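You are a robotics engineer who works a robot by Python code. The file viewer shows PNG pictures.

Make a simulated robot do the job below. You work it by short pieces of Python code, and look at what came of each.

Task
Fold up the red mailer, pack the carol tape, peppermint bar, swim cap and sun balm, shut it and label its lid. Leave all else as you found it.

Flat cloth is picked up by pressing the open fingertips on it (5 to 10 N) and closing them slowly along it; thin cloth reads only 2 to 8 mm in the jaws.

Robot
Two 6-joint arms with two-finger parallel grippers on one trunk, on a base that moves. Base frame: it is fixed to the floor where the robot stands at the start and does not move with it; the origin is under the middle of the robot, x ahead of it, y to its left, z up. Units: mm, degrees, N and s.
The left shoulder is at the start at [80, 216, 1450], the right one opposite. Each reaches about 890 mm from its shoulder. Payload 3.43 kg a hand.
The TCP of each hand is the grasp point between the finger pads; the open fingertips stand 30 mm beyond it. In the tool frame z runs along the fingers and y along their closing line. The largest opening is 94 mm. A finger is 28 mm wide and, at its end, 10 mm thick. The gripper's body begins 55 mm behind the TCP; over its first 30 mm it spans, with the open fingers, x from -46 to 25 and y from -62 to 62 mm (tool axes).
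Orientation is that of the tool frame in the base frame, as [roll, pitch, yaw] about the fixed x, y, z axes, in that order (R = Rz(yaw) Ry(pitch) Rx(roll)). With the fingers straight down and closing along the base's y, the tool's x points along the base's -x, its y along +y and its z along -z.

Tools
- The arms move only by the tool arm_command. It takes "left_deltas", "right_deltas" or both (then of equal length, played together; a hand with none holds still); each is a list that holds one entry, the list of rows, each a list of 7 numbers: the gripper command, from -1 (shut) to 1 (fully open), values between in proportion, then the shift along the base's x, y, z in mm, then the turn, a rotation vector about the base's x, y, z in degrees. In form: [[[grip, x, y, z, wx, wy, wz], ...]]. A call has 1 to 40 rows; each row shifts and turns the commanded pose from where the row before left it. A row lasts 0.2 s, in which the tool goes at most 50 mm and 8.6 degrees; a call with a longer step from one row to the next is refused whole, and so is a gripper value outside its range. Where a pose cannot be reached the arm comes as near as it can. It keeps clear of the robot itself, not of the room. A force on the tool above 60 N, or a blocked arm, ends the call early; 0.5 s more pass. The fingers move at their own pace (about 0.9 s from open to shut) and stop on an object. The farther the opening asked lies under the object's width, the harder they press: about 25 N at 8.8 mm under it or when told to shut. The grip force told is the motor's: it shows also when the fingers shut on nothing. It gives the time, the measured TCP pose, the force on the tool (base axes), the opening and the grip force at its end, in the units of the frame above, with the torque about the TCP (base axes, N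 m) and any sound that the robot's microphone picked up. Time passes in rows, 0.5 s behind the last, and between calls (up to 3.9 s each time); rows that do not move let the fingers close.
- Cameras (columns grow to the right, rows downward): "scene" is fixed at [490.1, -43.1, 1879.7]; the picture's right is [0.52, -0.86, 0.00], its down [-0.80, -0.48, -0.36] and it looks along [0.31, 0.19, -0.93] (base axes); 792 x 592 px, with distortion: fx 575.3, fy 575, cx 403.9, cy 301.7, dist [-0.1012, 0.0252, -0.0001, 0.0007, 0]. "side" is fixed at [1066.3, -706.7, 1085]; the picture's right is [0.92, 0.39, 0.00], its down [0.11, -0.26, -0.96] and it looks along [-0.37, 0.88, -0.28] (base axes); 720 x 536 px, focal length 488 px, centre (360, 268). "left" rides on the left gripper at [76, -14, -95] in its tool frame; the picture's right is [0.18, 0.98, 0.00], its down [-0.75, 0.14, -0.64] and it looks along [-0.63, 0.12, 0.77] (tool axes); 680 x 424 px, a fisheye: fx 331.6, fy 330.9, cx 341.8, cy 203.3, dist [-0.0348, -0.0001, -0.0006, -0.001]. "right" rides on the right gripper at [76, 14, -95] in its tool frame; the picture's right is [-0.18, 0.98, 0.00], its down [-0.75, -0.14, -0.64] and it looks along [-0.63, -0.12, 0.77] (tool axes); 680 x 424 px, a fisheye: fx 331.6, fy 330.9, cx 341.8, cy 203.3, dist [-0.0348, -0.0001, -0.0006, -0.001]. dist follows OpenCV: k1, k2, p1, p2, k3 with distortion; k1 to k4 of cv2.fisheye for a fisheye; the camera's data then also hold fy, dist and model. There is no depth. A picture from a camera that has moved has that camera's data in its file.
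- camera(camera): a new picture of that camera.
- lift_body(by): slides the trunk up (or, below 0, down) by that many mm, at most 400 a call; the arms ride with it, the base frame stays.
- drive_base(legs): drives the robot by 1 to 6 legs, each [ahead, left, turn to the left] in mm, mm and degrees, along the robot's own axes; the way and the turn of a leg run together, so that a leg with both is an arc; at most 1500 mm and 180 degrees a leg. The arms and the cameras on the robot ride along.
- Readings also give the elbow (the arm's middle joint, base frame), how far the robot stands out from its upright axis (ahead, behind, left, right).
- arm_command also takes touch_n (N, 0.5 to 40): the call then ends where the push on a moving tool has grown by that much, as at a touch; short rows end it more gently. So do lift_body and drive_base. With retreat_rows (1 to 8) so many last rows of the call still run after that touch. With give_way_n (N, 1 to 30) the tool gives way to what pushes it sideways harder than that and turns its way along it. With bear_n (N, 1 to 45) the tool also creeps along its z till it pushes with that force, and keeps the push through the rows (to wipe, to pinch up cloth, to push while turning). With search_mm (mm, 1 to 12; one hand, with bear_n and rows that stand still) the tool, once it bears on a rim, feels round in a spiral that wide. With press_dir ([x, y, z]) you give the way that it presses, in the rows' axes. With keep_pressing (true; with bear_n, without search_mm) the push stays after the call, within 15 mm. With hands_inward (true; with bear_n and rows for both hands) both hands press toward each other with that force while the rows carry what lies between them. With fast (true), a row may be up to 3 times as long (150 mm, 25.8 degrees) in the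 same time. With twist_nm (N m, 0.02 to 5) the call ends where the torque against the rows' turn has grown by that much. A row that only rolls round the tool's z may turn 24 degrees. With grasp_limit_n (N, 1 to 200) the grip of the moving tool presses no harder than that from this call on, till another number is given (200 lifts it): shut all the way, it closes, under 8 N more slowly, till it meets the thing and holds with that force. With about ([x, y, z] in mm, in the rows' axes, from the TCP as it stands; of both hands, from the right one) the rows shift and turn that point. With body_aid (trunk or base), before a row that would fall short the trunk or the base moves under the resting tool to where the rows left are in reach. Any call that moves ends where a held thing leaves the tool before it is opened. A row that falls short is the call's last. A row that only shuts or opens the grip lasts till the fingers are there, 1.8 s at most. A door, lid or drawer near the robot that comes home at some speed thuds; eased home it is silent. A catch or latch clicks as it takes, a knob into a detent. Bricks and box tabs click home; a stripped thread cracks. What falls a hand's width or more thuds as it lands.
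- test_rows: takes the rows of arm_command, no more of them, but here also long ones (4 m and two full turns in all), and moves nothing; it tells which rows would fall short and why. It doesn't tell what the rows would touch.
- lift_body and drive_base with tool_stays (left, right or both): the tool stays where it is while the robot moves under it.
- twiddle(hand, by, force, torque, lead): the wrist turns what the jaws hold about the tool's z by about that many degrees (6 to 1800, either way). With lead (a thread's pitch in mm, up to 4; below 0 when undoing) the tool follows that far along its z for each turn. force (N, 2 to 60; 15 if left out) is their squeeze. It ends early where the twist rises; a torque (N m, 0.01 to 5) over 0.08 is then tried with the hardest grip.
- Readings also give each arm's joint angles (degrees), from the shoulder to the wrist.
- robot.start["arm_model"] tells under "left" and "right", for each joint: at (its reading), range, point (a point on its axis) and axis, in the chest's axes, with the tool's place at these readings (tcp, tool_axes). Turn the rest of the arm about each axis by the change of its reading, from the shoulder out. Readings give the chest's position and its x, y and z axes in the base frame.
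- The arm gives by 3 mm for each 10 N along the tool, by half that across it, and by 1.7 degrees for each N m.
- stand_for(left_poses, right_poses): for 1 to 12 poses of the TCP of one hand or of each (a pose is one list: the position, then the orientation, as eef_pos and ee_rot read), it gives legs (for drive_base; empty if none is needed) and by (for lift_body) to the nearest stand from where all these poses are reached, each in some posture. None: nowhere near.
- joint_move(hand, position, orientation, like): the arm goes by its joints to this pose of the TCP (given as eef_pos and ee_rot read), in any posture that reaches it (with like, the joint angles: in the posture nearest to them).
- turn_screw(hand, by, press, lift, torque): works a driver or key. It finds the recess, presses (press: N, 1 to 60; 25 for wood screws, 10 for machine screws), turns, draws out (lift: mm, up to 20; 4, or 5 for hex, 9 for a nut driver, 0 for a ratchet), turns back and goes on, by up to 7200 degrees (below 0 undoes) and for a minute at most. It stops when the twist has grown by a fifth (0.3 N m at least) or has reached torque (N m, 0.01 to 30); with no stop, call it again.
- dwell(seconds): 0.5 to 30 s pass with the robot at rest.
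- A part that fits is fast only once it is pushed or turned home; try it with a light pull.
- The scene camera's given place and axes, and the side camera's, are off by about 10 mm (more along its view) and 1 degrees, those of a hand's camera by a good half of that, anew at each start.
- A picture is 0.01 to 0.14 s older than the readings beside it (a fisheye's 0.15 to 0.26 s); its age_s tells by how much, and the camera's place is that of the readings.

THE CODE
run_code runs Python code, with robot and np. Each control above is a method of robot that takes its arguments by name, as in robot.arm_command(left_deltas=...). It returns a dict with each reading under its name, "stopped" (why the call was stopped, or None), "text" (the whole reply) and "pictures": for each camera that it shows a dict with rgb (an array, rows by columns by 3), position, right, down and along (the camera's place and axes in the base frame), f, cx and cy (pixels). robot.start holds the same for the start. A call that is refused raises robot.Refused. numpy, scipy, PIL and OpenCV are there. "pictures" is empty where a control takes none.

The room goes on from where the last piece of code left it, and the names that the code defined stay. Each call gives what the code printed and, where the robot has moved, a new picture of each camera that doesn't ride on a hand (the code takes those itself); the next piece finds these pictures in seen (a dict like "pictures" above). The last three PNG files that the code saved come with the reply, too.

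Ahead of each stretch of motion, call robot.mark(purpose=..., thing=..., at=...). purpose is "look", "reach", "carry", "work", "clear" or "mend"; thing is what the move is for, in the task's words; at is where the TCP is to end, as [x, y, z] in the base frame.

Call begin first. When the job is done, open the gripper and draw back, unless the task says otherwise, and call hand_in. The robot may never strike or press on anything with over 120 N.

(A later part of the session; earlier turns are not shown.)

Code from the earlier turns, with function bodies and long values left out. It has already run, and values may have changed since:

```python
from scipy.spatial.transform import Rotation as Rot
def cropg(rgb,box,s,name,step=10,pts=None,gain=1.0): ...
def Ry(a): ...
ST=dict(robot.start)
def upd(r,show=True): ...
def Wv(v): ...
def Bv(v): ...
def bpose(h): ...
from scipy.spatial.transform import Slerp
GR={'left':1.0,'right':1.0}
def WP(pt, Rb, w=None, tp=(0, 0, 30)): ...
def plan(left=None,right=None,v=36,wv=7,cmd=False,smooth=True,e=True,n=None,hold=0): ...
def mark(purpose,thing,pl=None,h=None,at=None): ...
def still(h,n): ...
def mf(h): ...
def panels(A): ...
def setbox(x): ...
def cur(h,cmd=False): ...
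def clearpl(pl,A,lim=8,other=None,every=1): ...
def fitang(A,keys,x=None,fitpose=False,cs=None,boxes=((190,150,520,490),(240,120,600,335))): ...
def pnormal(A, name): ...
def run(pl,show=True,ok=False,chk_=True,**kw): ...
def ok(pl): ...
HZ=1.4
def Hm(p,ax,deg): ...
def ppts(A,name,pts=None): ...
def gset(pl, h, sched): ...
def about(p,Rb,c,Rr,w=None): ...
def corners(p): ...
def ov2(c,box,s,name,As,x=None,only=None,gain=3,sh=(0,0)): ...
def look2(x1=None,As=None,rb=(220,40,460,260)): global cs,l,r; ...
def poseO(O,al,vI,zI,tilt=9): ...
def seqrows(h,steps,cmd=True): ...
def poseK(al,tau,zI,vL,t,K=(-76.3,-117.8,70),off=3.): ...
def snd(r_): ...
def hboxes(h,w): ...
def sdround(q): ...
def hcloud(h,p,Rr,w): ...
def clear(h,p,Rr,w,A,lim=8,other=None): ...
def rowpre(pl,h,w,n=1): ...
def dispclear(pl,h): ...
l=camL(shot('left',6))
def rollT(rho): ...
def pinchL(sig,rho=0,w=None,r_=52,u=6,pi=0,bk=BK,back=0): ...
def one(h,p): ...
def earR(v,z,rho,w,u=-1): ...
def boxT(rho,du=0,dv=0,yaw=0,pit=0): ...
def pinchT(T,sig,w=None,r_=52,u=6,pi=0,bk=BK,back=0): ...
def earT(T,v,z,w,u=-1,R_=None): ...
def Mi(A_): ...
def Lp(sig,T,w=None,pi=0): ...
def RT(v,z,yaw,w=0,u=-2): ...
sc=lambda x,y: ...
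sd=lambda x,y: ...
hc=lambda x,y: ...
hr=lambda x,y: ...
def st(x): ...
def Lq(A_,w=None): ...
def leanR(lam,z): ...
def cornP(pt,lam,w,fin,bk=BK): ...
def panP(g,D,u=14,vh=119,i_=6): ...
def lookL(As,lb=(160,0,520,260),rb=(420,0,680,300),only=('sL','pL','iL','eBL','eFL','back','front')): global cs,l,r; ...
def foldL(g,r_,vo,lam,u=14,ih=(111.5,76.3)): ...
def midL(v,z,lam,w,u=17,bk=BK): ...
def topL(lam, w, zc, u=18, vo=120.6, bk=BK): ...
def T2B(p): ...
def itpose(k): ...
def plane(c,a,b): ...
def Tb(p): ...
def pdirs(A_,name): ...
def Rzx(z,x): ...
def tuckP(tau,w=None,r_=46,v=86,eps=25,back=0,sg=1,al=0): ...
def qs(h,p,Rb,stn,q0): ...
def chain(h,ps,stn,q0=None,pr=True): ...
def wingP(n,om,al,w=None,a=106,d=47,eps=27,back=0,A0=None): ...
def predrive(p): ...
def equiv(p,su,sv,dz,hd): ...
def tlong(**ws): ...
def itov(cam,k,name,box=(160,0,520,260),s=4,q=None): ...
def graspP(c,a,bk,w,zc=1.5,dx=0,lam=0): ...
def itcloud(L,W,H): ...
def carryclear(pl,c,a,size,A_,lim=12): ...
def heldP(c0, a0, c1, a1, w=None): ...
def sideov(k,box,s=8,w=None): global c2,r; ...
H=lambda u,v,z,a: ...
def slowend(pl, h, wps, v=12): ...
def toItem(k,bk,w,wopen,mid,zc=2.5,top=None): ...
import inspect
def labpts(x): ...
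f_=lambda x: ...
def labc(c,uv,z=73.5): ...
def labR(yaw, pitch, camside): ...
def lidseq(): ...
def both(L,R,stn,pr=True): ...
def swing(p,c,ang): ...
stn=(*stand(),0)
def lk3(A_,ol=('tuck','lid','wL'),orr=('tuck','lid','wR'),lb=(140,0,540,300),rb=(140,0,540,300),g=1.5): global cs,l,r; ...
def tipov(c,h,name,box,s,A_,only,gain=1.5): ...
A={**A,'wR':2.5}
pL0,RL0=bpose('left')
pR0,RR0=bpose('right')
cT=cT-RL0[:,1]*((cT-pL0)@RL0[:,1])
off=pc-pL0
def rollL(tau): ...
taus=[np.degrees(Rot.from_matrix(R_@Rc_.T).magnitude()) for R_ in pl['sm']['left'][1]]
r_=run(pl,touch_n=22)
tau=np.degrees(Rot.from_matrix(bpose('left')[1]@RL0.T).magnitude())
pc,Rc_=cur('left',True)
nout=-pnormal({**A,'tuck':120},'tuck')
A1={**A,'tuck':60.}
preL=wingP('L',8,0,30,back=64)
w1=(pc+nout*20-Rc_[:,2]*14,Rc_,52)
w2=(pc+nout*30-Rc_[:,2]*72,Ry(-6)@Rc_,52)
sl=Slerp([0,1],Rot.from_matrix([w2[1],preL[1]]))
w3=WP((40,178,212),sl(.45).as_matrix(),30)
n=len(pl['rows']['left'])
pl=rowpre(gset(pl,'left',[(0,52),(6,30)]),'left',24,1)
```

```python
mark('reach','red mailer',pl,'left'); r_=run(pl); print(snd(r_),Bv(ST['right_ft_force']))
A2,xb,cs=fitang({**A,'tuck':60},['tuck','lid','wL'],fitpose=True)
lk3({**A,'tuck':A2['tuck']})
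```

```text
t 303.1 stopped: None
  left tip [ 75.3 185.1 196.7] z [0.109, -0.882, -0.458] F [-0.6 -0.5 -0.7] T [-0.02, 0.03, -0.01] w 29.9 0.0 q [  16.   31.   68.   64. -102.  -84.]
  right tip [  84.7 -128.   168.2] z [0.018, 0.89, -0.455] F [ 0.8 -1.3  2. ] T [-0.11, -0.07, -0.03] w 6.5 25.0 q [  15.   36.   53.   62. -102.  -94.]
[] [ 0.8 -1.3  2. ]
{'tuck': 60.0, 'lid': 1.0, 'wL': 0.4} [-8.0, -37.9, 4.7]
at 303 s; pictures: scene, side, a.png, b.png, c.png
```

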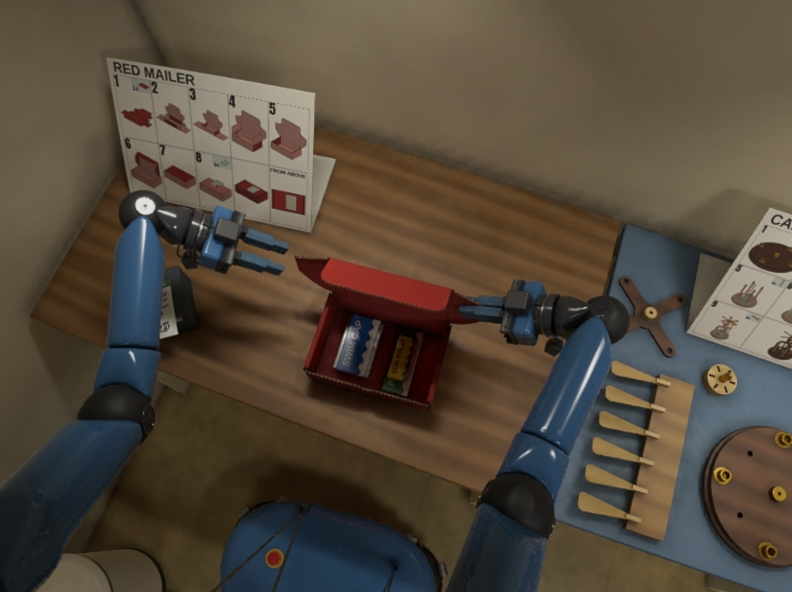

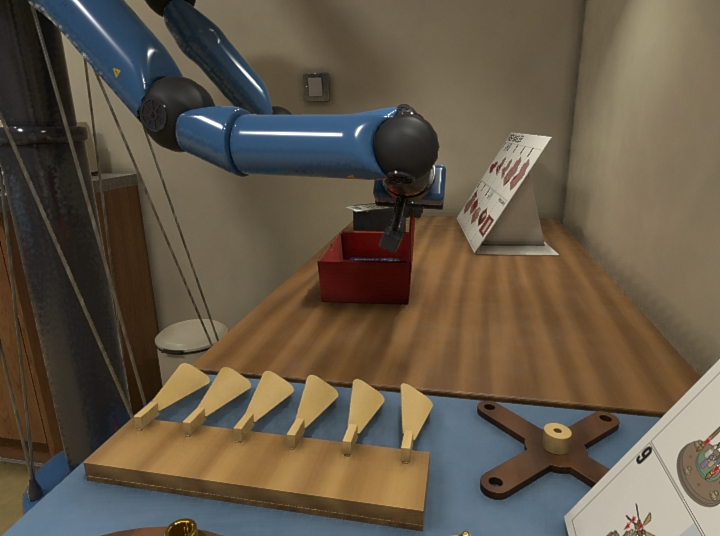

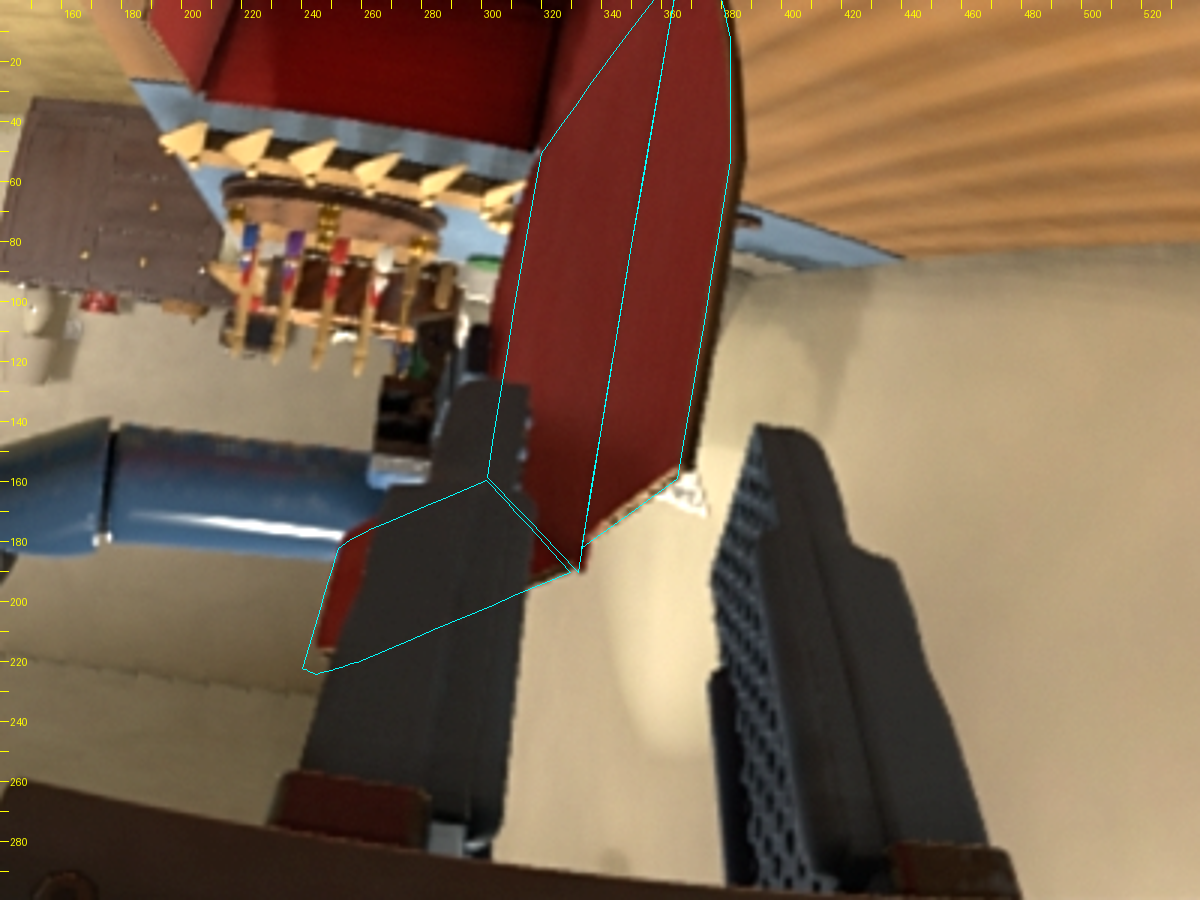

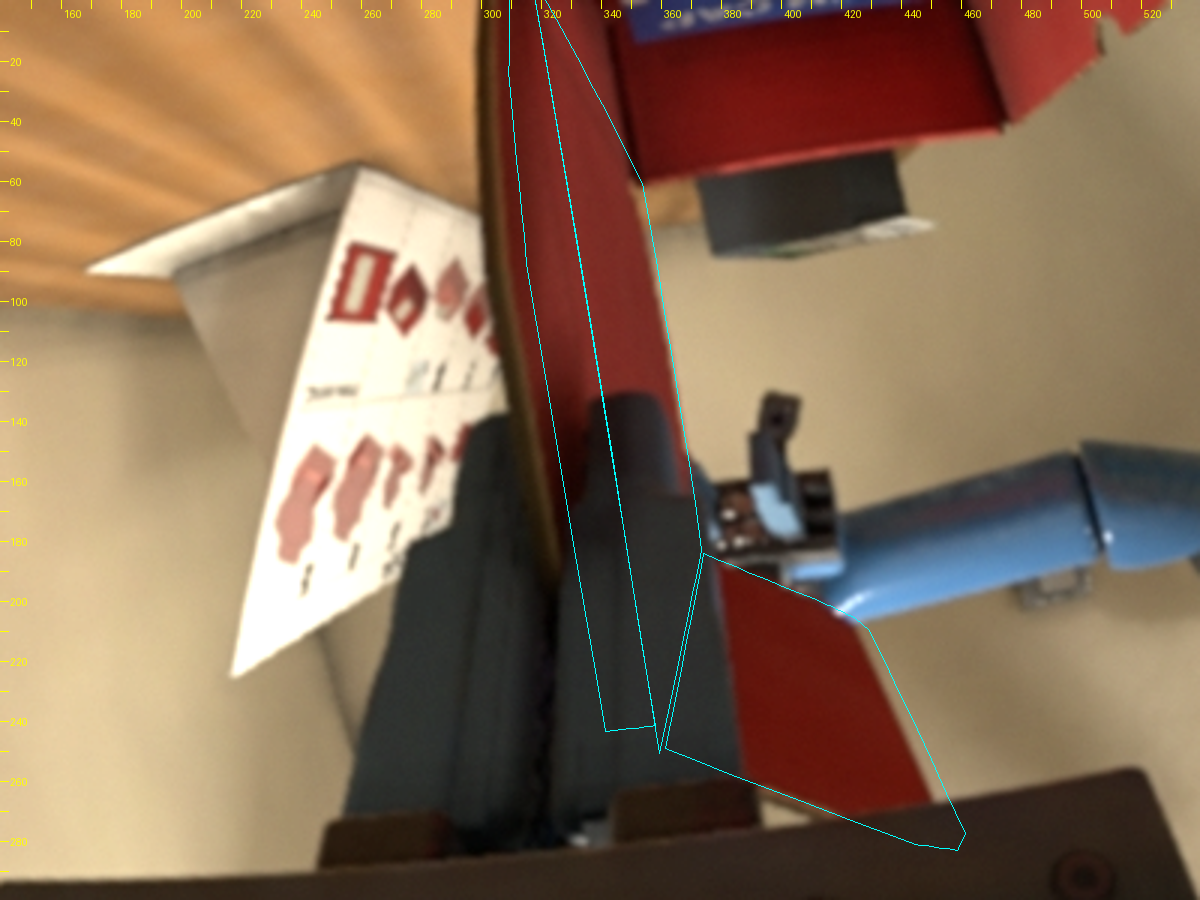

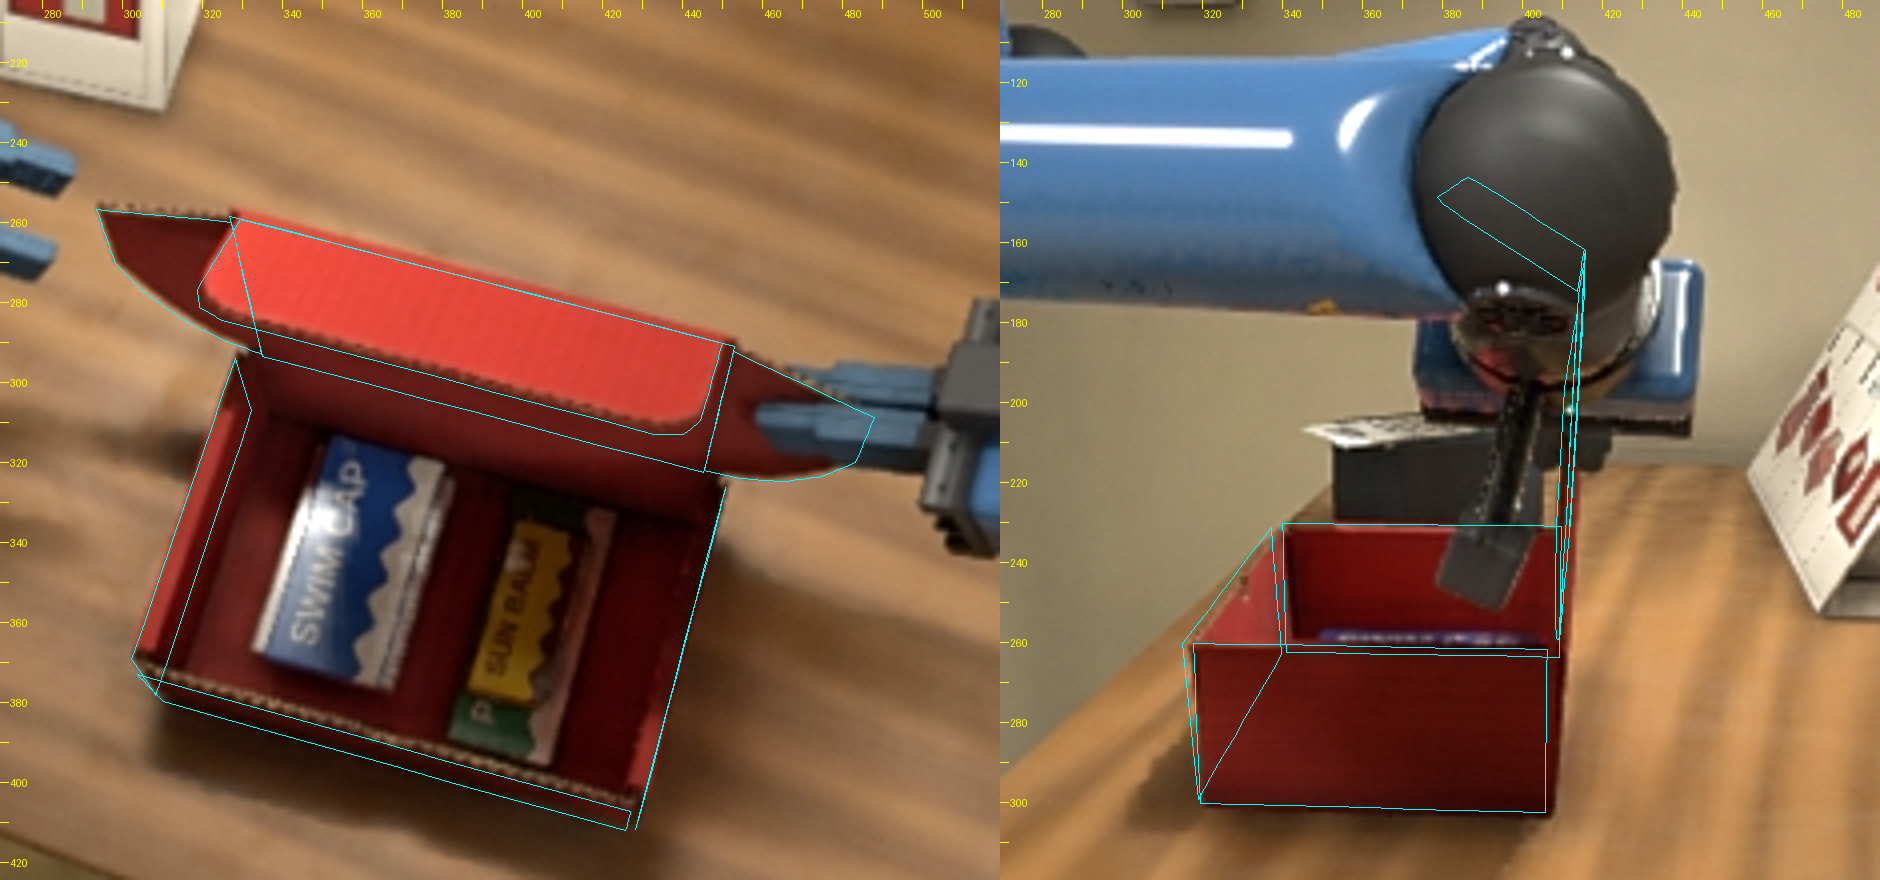

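```python
setbox([-8.2,-37.3,4.7]); A={**A,'tuck':60.,'lid':1.0,'wL':0.5,'wR':2.5}
gL=wingP('L',2.5,1.0,30)
pl=plan(left=[wingP('L',4,1.0,30,back=35),gL],v=16,hold=0); print(len(pl['rows']['left']),ok(pl)); clearpl(pl,A,6)
print('right',(bpose('right')[0]-wingP('R',2.5,1.0)[0]).round(1),np.degrees(Rot.from_matrix(bpose('right')[1]@wingP('R',2.5,1.0)[1].T).as_rotvec()).round(1))
mark('reach','red mailer',pl,'left'); r_=run(pl)
print('left',(bpose('left')[0]-gL[0]).round(1))
if np.linalg.norm(ST['left_ft_force'])<3:
    GR['left']=-1.; r_=upd(robot.arm_command(left_deltas=[still('left',3)],right_deltas=[still('right',3)])); print(mf('left'),mf('right'))
lk3({**A,'wL':2.5})
```

```text
6 True
right [-1.5  0.7  0.3] [ 0.   1.1 -0.1]
t 304.7 stopped: None
  left tip [ 81.4 127.4 166.8] z [0.023, -0.893, -0.45] F [ 0.5 -1.2  0.3] T [0.04, -0.02, 0.01] w 29.9 0.1 q [ 10.  34.  56.  63. -98. -92.]
  right tip [  78.3 -128.3  167.8] z [0.021, 0.891, -0.454] F [1.1 0.1 1.4] T [-0.14, -0.06, -0.03] w 6.5 24.8 q [  15.   36.   53.   62. -102.  -94.]
left [-0.4 -0.9 -1.3]
t 305.8 stopped: None
  left tip [ 81.6 127.3 166.5] z [0.024, -0.892, -0.451] F [ 0.7 -1.1  0.1] T [-0.04, 0.06, -0.06] w 6.5 25.5 q [ 10.  34.  56.  63. -98. -92.]
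  right tip [  78.2 -128.4  167.7] z [0.023, 0.89, -0.455] F [ 0.3 -0.2  2.4] T [-0.03, -0.09, -0.07] w 6.5 25.2 q [  15.   36.   53.   62. -102.  -94.]
[-0.   0.1  0.2] [ 0.8 -0.2  2. ]
at 306 s; pictures: scene, side, a.png, b.png, c.png
```

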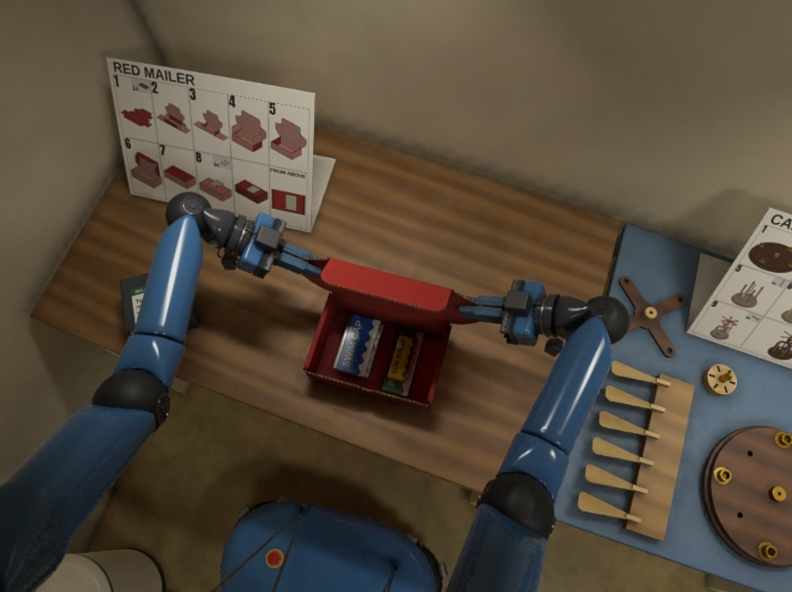

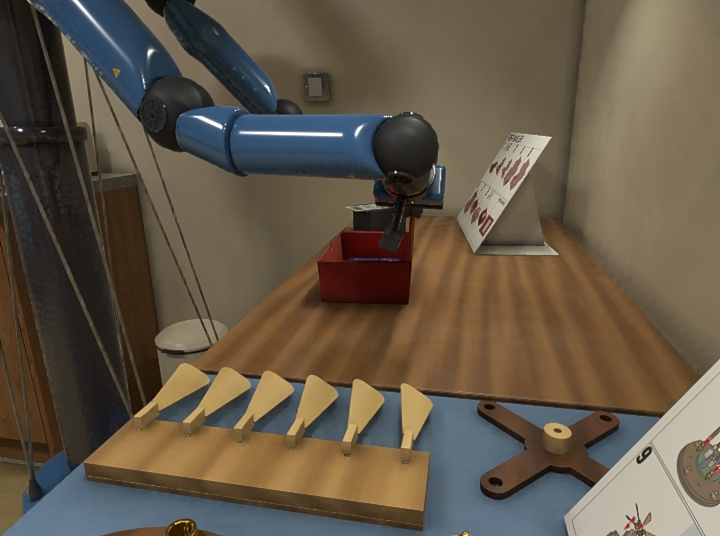

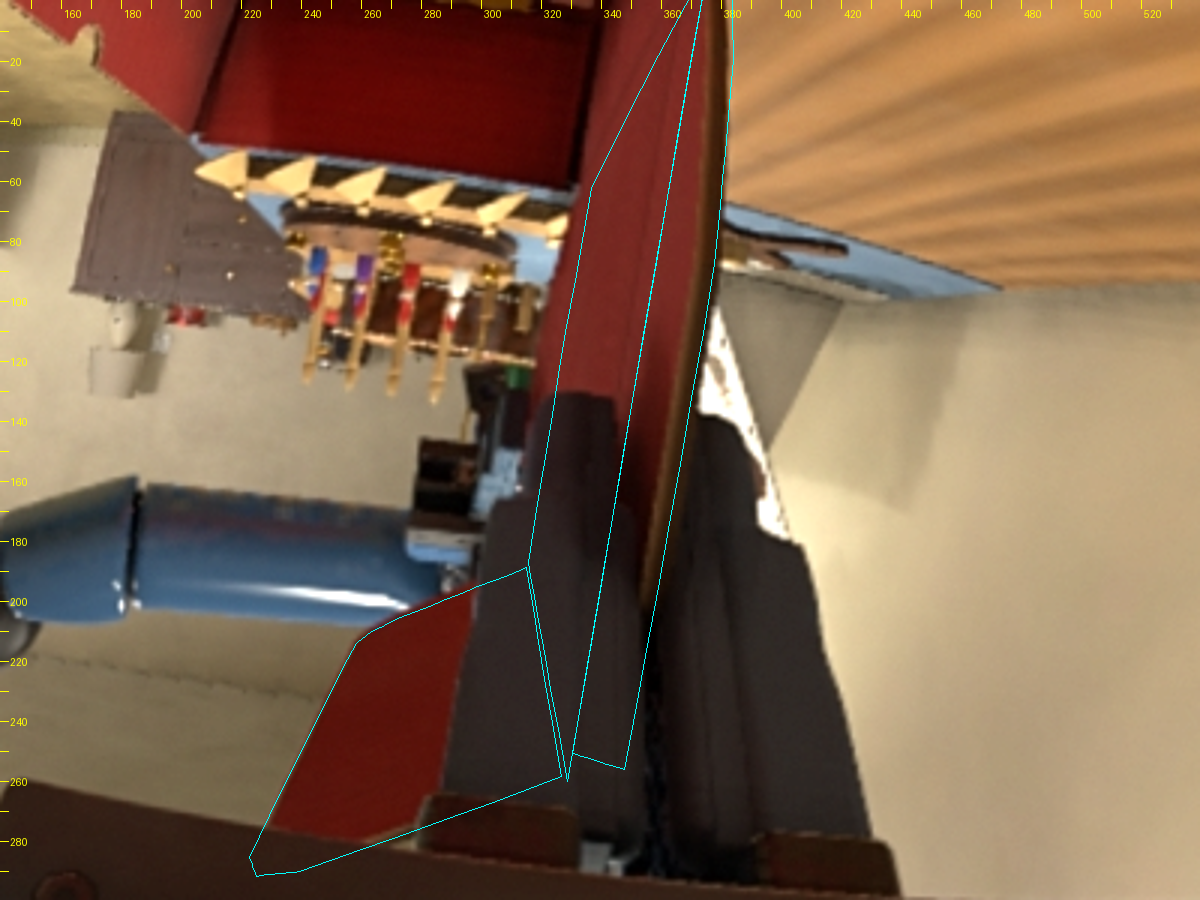

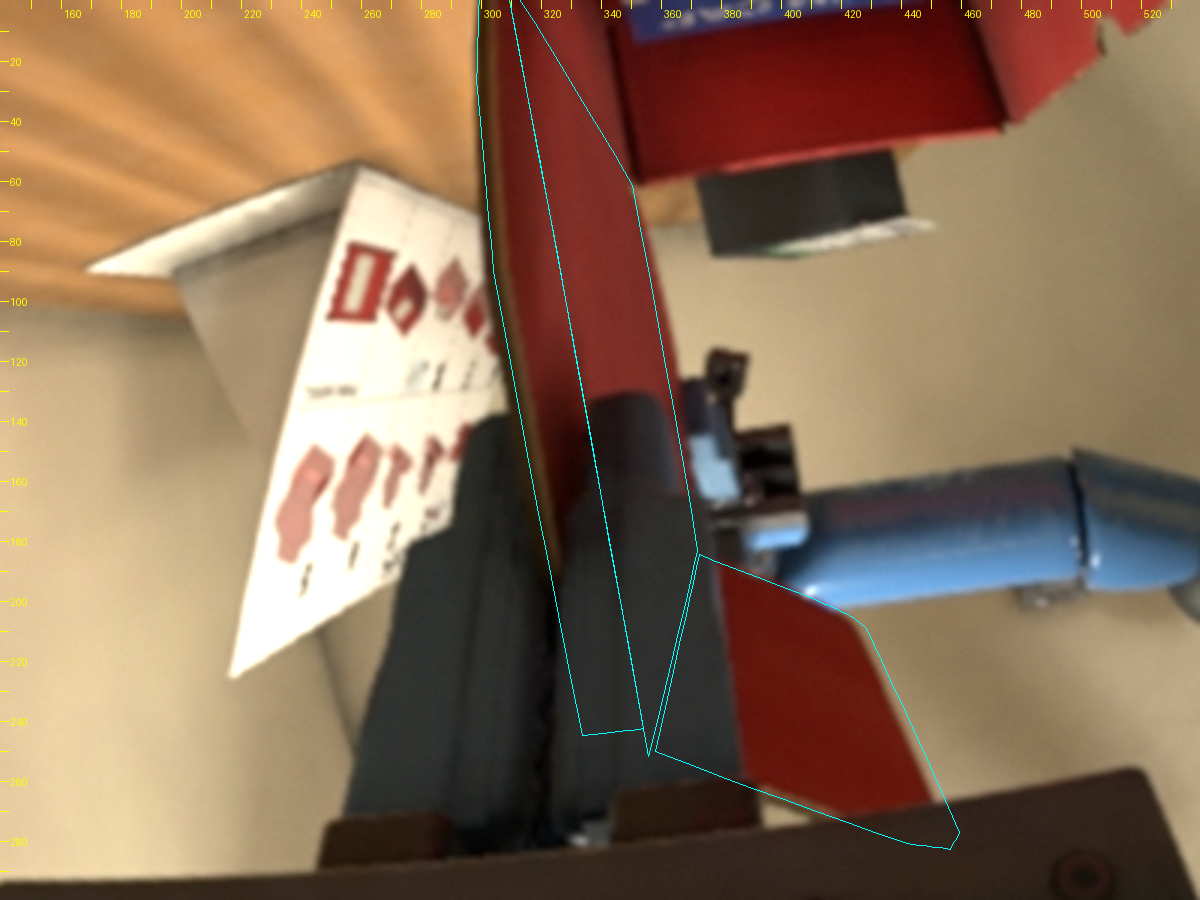

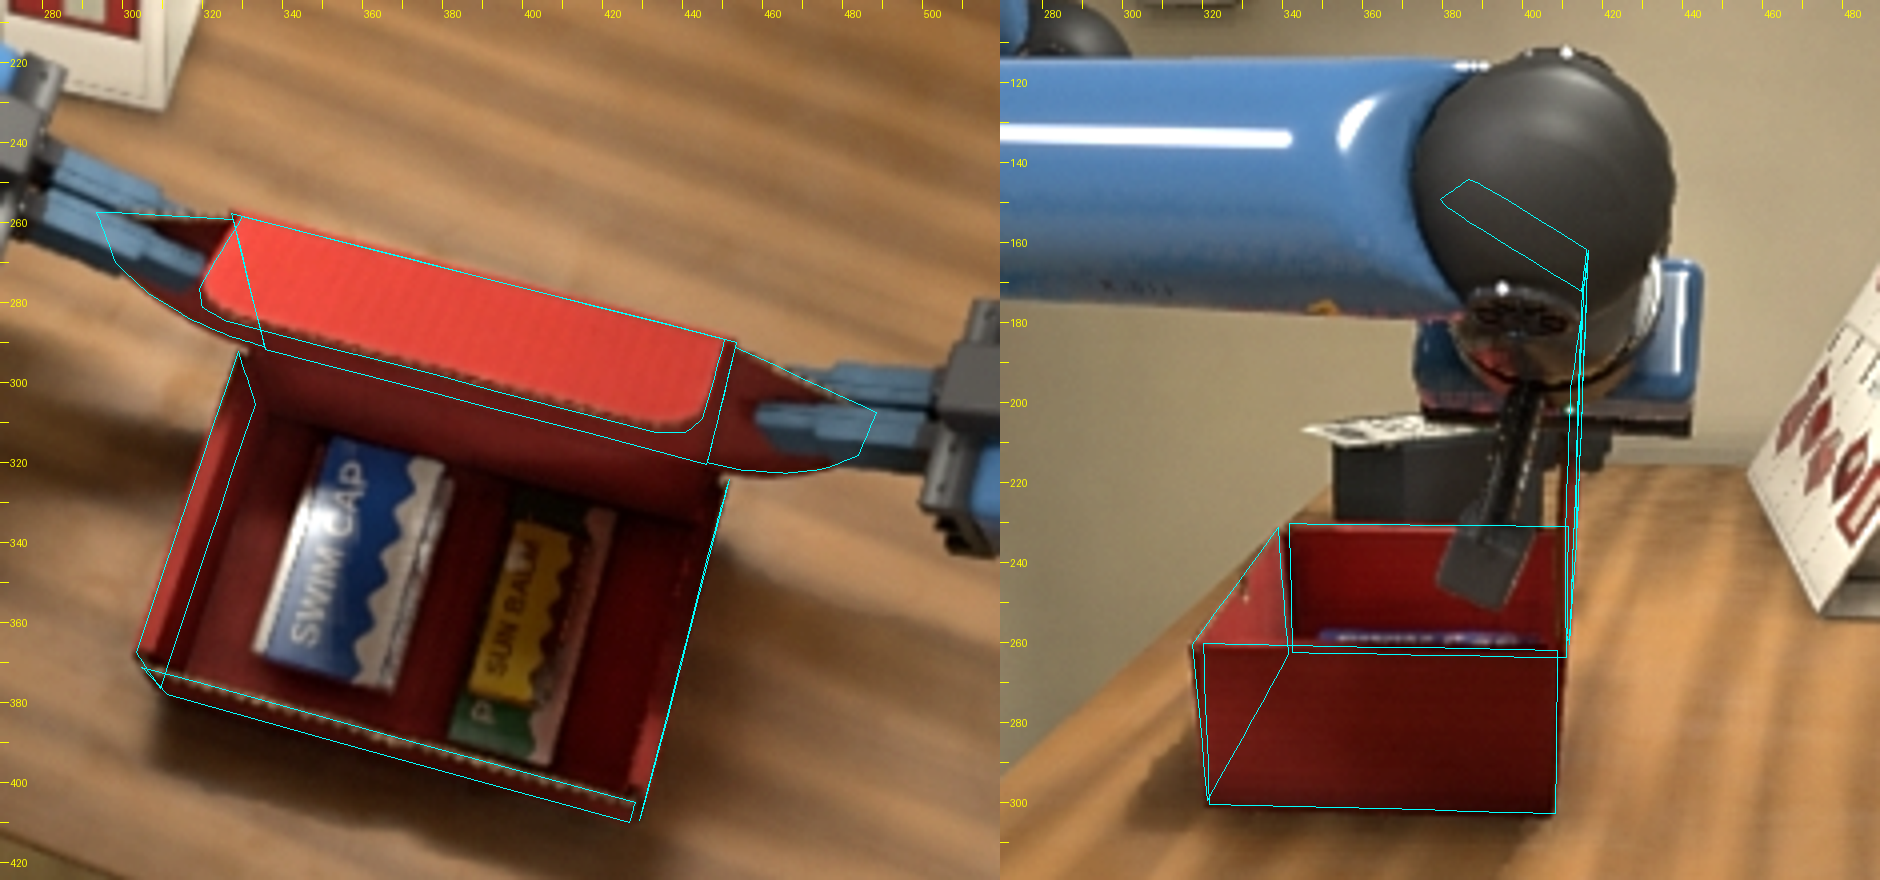

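```python
setbox([-8.8,-37.2,4.3]); A={**A,'wL':2.5,'wR':2.5,'lid':1.2}
G0={h:bpose(h) for h in('left','right')}; C0={h:cur(h,True) for h in G0}
ea=pdirs(A,'lid')[0]; CR={}
for h,sg in(('left',1),('right',-1)):
    c=ppts(A,'lid',[(149.5+106,sg*108)])[0]; p,R_=G0[h]; c2=c-R_[:,1]*((c-p)@R_[:,1]); CR[h]=c2; print(h,c.round(1),c2.round(1),(C0[h][0]-p).round(1),np.degrees(np.arcsin(R_[:,1]@ea)).round(2))
HG=ppts(A,'lid',[(149.5,0)])[0]; print(HG,ea)
def wingC(h,om,al,w=None,back=0,dz=0):
    sg=1 if h=='left' else -1; Rr=Rot.from_rotvec(ea*np.radians(sg*(om-2.5))).as_matrix(); p,R_=G0[h]; off=C0[h][0]-p
    p=CR[h]+Rr@(p-CR[h]); Rl=Ry(-(al-1.2)); p=HG+Rl@(p-HG); Rc_=Rl@Rr@C0[h][1]
    return (p+off+(0,0,dz)-back*Rc_[:,2],Rc_,w)
oms=np.linspace(2.5,99,9)[1:]
pl=plan(left=[wingC('left',o,1.2) for o in oms],right=[wingC('right',o,1.2) for o in oms],v=30,wv=6.5,cmd=True,hold=2); print(len(pl['rows']['left']),ok(pl))
for om,al in [(30,1.2),(60,1.2),(80,1.2),(99,1.2),(99,15),(99,25),(99,33),(99,36),(99,38),(99,40)]:
    A_={**A,'wL':om,'wR':om,'lid':al}; pL_,pR_=wingC('left',om,al),wingC('right',om,al)
    print(om,al,[c for c in clear('left',pL_[0],pL_[1],6.5,A_,24,('right',pR_[0],pR_[1],6.5)) if c[2]!='wL'],[c for c in clear('right',pR_[0],pR_[1],6.5,A_,24) if c[2]!='wR'])
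```

```text
left [ 82.8 108.  181.6] [ 82.7 108.  181.6] [0.2 0.9 1.6] -0.57
right [  82.8 -108.   181.6] [  81.  -107.9  181.7] [0.9 0.5 0.2] 1.18
[80.7  0.  75.6] [0. 0. 1.]
19 True
30 1.2 [(13, 'tip-', 'lid')] [(13, 'tip-', 'lid')]
60 1.2 [(13, 'tip-', 'lid')] [(13, 'tip-', 'lid')]
80 1.2 [(12, 'tip-', 'lid')] [(13, 'tip-', 'lid')]
99 1.2 [(10, 'tip-', 'lid'), (16, 'conn', 'tuck')] [(11, 'tip+', 'lid'), (17, 'conn', 'tuck')]
99 15 [(10, 'tip-', 'lid'), (16, 'conn', 'tuck')] [(11, 'tip+', 'lid'), (18, 'conn', 'tuck')]
99 25 [(9, 'tip-', 'lid'), (11, 'cam', 'front'), (16, 'conn', 'tuck')] [(11, 'tip+', 'lid'), (13, 'cam', 'front'), (18, 'conn', 'tuck')]
99 33 [(9, 'tip-', 'lid'), (10, 'cam', 'front'), (16, 'conn', 'tuck')] [(11, 'tip+', 'lid'), (12, 'cam', 'front'), (18, 'conn', 'tuck')]
99 36 [(8, 'cam', 'front'), (9, 'tip-', 'lid'), (16, 'conn', 'tuck')] [(11, 'cam', 'front'), (11, 'tip+', 'lid'), (18, 'conn', 'tuck')]
99 38 [(7, 'cam', 'front'), (9, 'tip-', 'lid'), (16, 'conn', 'tuck'), (21, 'body', 'pL'), (21, 'body', 'sL'), (23, 'body', 'iL'), (23, 'cam', 'table')] [(10, 'cam', 'front'), (11, 'tip+', 'lid'), (18, 'conn', 'tuck'), (19, 'body', 'pR'), (20, 'body', 'sR'), (21, 'body', 'iR'), (21, 'cam', 'table'), (23, 'body', 'eFR')]
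99 40 [(6, 'cam', 'front'), (9, 'tip-', 'lid'), (15, 'body', 'pL'), (16, 'body', 'sL'), (16, 'cam', 'table'), (16, 'conn', 'tuck'), (18, 'body', 'iL'), (19, 'body', 'eFL'), (22, 'cam', 'base')] [(8, 'cam', 'front'), (12, 'tip+', 'lid'), (14, 'body', 'pR'), (14, 'body', 'sR'), (14, 'cam', 'table'), (16, 'body', 'iR'), (18, 'body', 'eFR'), (18, 'conn', 'tuck'), (22, 'cam', 'base')]
at 306 s; pictures: scene, side
```

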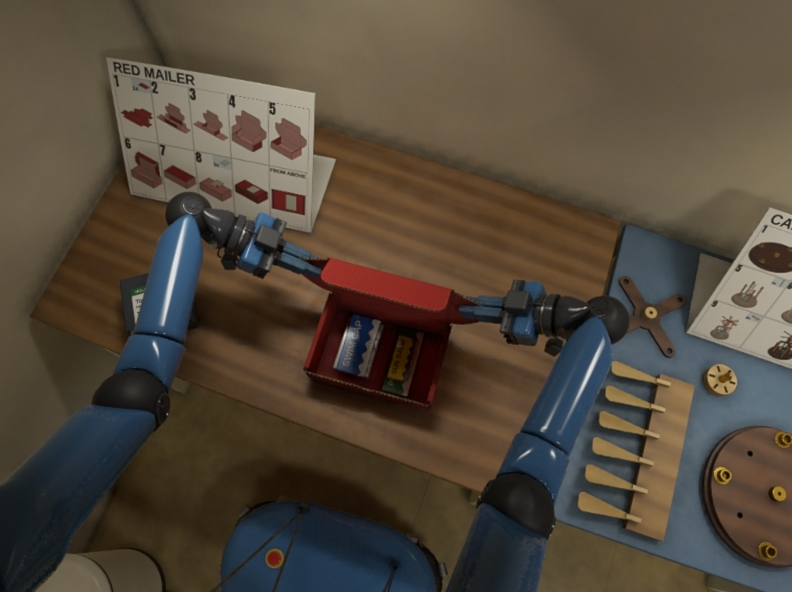

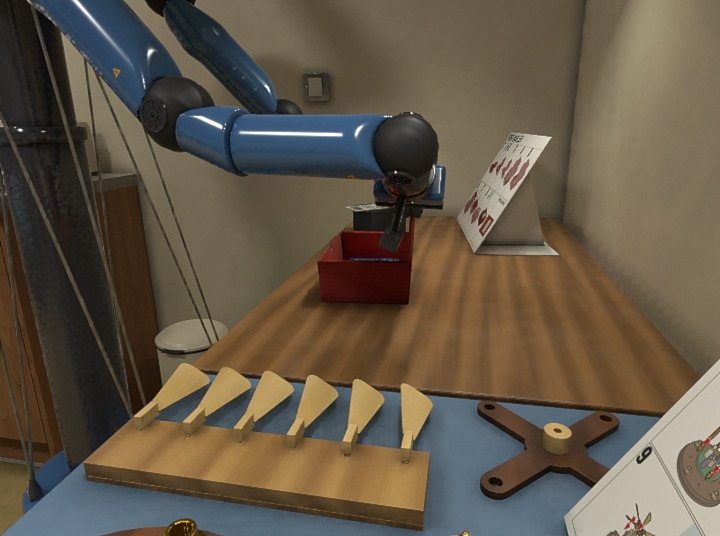

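```python
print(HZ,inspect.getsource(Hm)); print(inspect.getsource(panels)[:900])
for al in(0,45,90): print(ppts({**A,'lid':al},'lid',[(149.5,0),(296.5,0)]).round(2).tolist())
for om in(0,90): print(ppts({**A,'wL':om},'wL',[(250,108),(250,171.5)]).round(2).tolist())
print(ppts(A,'pL').round(1),ppts(A,'iL').round(1),ppts(A,'front').round(1))
```

```text
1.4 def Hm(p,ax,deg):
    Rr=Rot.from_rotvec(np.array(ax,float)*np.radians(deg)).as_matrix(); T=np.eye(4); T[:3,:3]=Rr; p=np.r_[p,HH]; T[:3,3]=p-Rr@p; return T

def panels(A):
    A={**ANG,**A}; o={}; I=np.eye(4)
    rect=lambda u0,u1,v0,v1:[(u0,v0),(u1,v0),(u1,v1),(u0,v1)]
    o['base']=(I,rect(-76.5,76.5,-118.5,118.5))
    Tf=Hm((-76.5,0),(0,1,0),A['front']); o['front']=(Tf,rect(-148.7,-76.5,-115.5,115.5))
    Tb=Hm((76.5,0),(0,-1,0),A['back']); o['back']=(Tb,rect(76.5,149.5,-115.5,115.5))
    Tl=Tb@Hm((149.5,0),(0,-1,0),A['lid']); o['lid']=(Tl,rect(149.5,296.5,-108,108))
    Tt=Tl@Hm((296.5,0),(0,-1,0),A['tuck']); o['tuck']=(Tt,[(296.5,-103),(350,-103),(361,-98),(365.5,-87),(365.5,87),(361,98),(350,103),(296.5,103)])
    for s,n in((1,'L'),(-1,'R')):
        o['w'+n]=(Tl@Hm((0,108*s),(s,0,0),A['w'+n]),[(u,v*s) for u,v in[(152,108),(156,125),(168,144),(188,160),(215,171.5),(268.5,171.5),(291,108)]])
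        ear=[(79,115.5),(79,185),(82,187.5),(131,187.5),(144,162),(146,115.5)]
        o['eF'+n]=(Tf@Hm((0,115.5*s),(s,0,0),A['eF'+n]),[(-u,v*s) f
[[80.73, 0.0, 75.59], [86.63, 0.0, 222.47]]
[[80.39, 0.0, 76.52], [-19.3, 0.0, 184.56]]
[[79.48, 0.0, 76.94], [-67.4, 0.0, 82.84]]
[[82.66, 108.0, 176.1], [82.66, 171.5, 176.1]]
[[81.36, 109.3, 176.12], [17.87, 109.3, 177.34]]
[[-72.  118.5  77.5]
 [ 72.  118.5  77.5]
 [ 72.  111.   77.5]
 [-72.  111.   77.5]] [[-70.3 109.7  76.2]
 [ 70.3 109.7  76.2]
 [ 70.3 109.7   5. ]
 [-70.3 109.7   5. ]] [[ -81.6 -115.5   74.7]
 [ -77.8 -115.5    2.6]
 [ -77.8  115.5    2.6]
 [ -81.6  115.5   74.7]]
at 306 s; pictures: none, as the robot has not moved
```

```python
mark('work','red mailer',pl,'left'); r_=run(pl,touch_n=20); print(mf('left'),mf('right'),snd(r_))
for h in G0: print(h,np.degrees(Rot.from_matrix(bpose(h)[1]@G0[h][1].T).magnitude()).round(1),(bpose(h)[0]-cur(h,True)[0]).round(1),Bv(ST[h+'_wrist_torque']))
A={**A,'wL':98.,'wR':98.}; lk3(A,('tuck','lid','wL','iL','pL'),('tuck','lid','wR','iR','pR'))
```

```text
t 309.8 stopped: None
  left tip [ 60.6 104.8 169.5] z [0.874, 0.136, -0.466] F [ 0.2 -1.2  0.2] T [0.11, -0.16, -0.1] w 6.5 25.2 q [-27.   2. 104. -38. -56.  42.]
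  right tip [  62.2 -102.4  169.5] z [0.874, -0.12, -0.471] F [-0.1  1.4  2.9] T [-0.28, 0.13, 0.17] w 6.5 25.4 q [-20.  -1. 108. -32. -53.  36.]
[ 1.1 -0.7 -0.1] [-0.8  1.4  3.6] []
left 96.0 [-2.6 -0.6  1. ] [ 0.1 -0.2 -0.1]
right 95.9 [0.3 1.5 1.2] [-0.3  0.1  0.2]
at 310 s; pictures: scene, side, a.png, b.png, c.png
```

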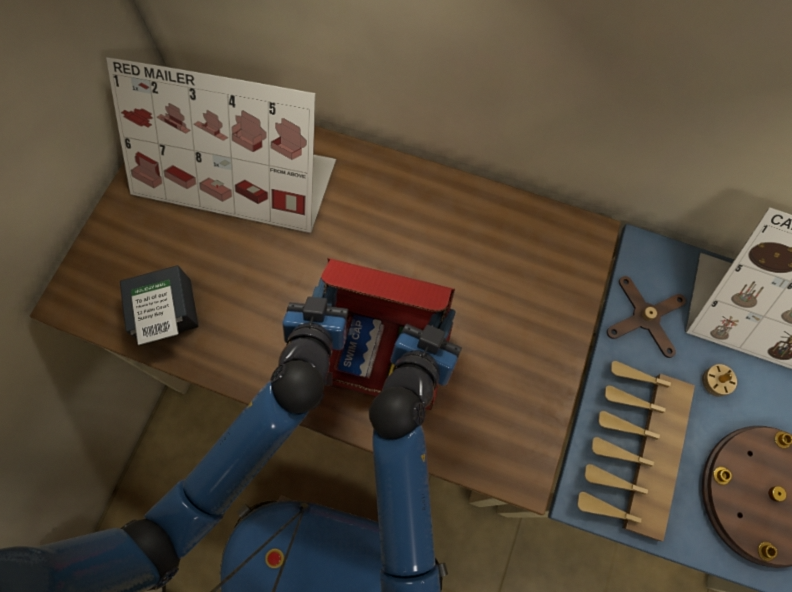

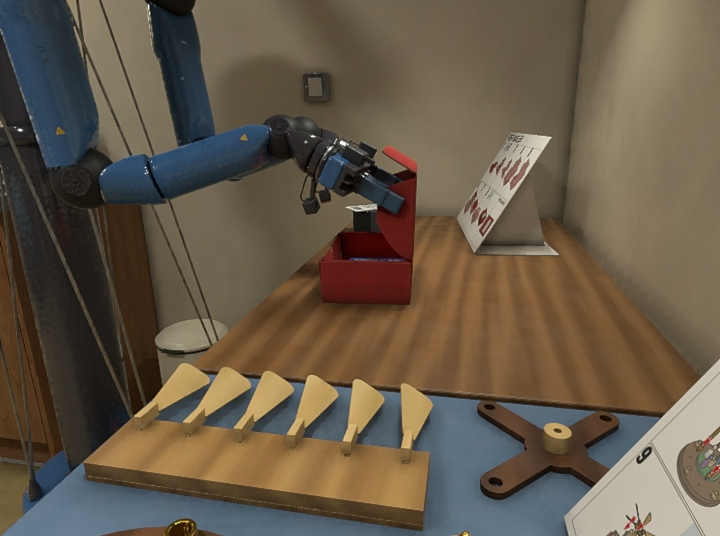

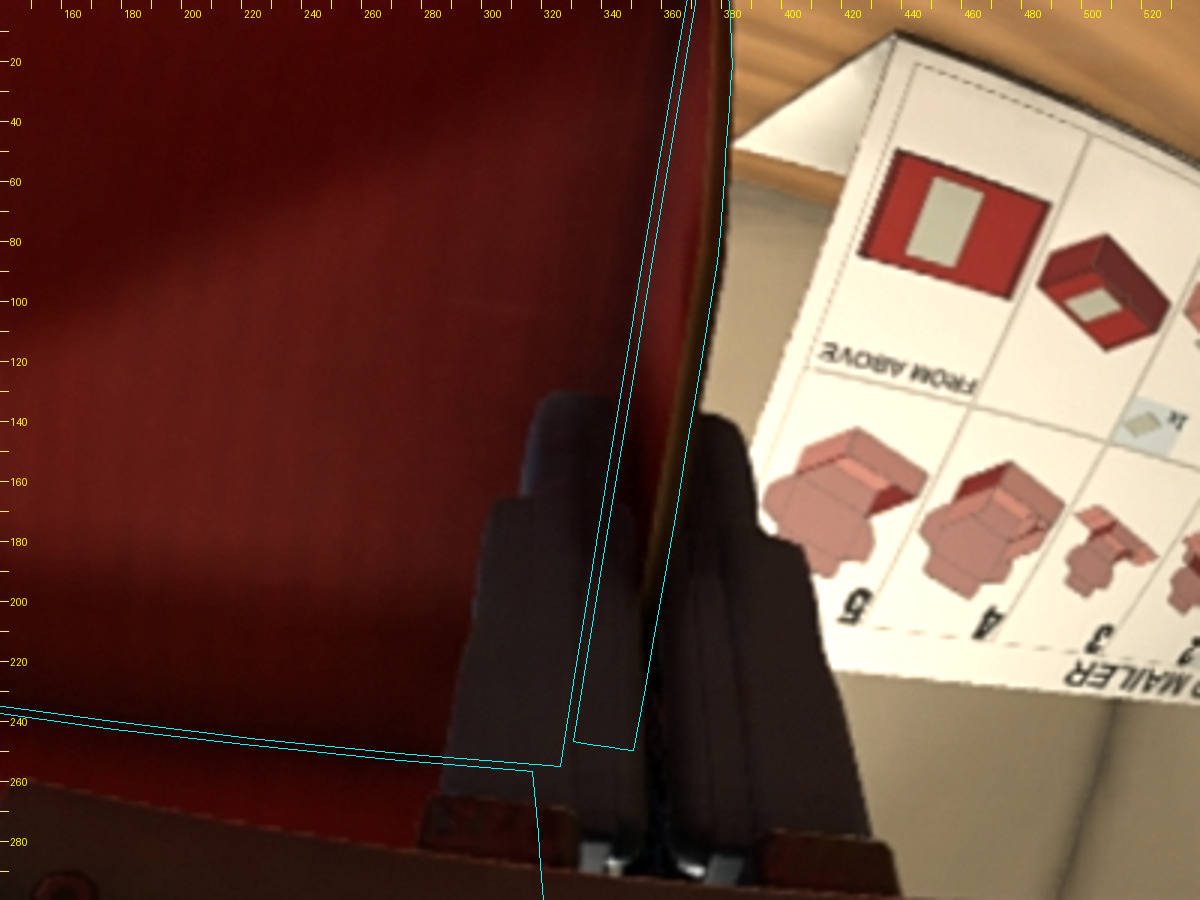

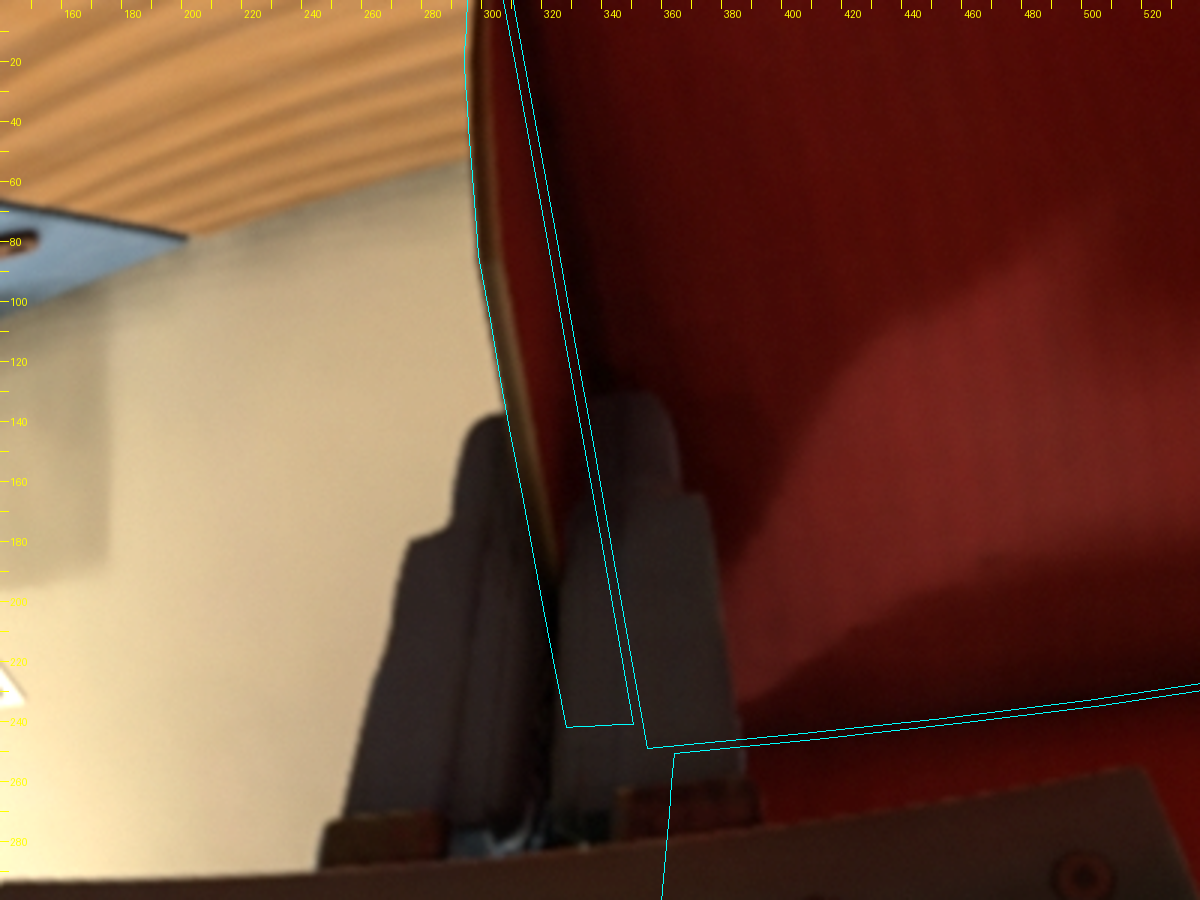

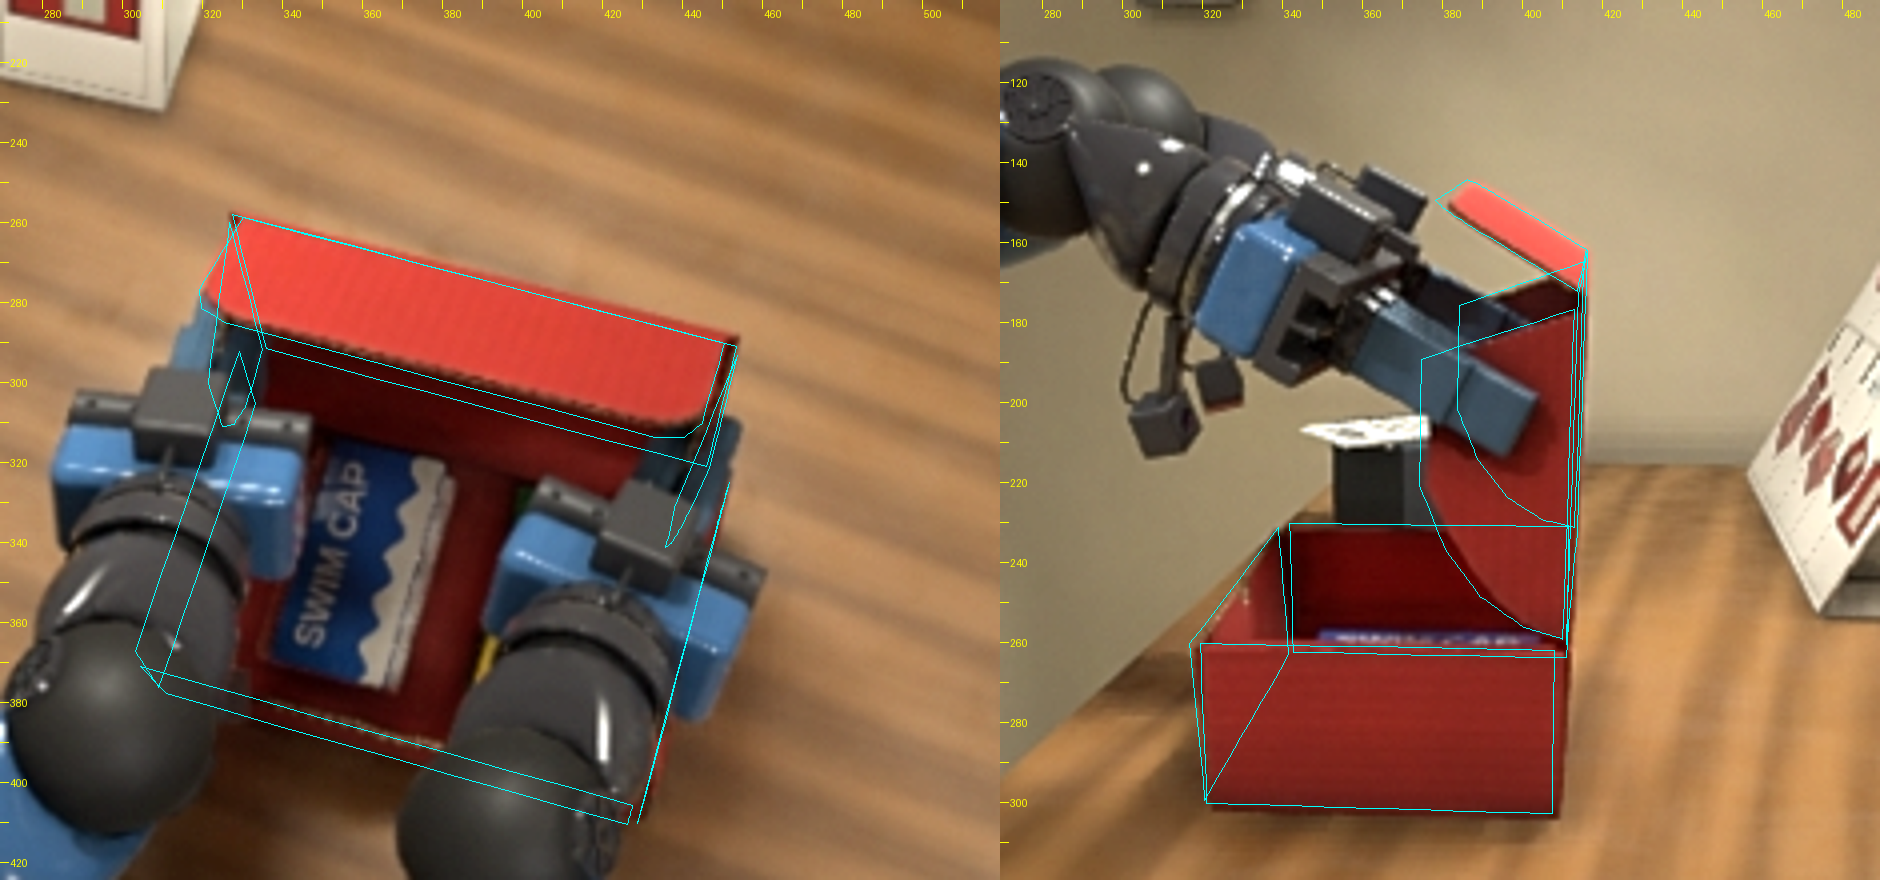

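```python
l_card=l
A2,xb,cs=fitang(A,['tuck','lid','back'],fitpose=True)
ov2(cs[1],(300,140,430,315),7,'a.png',[A2],xb,('tuck','lid','wR','sR','front','back'),gain=1.6); cropg(cs[1]['rgb'],(300,140,430,315),7,'b.png',gain=1.6)
cropg(l_card['rgb'][::-1,::-1],(680-540,424-145,680-410,424-35),9,'c.png')
```

```text
{'tuck': 60.5, 'lid': -1.5, 'back': 89.7} [-6.6, -38.6, 5.2]
at 310 s; pictures: a.png, b.png, c.png
```

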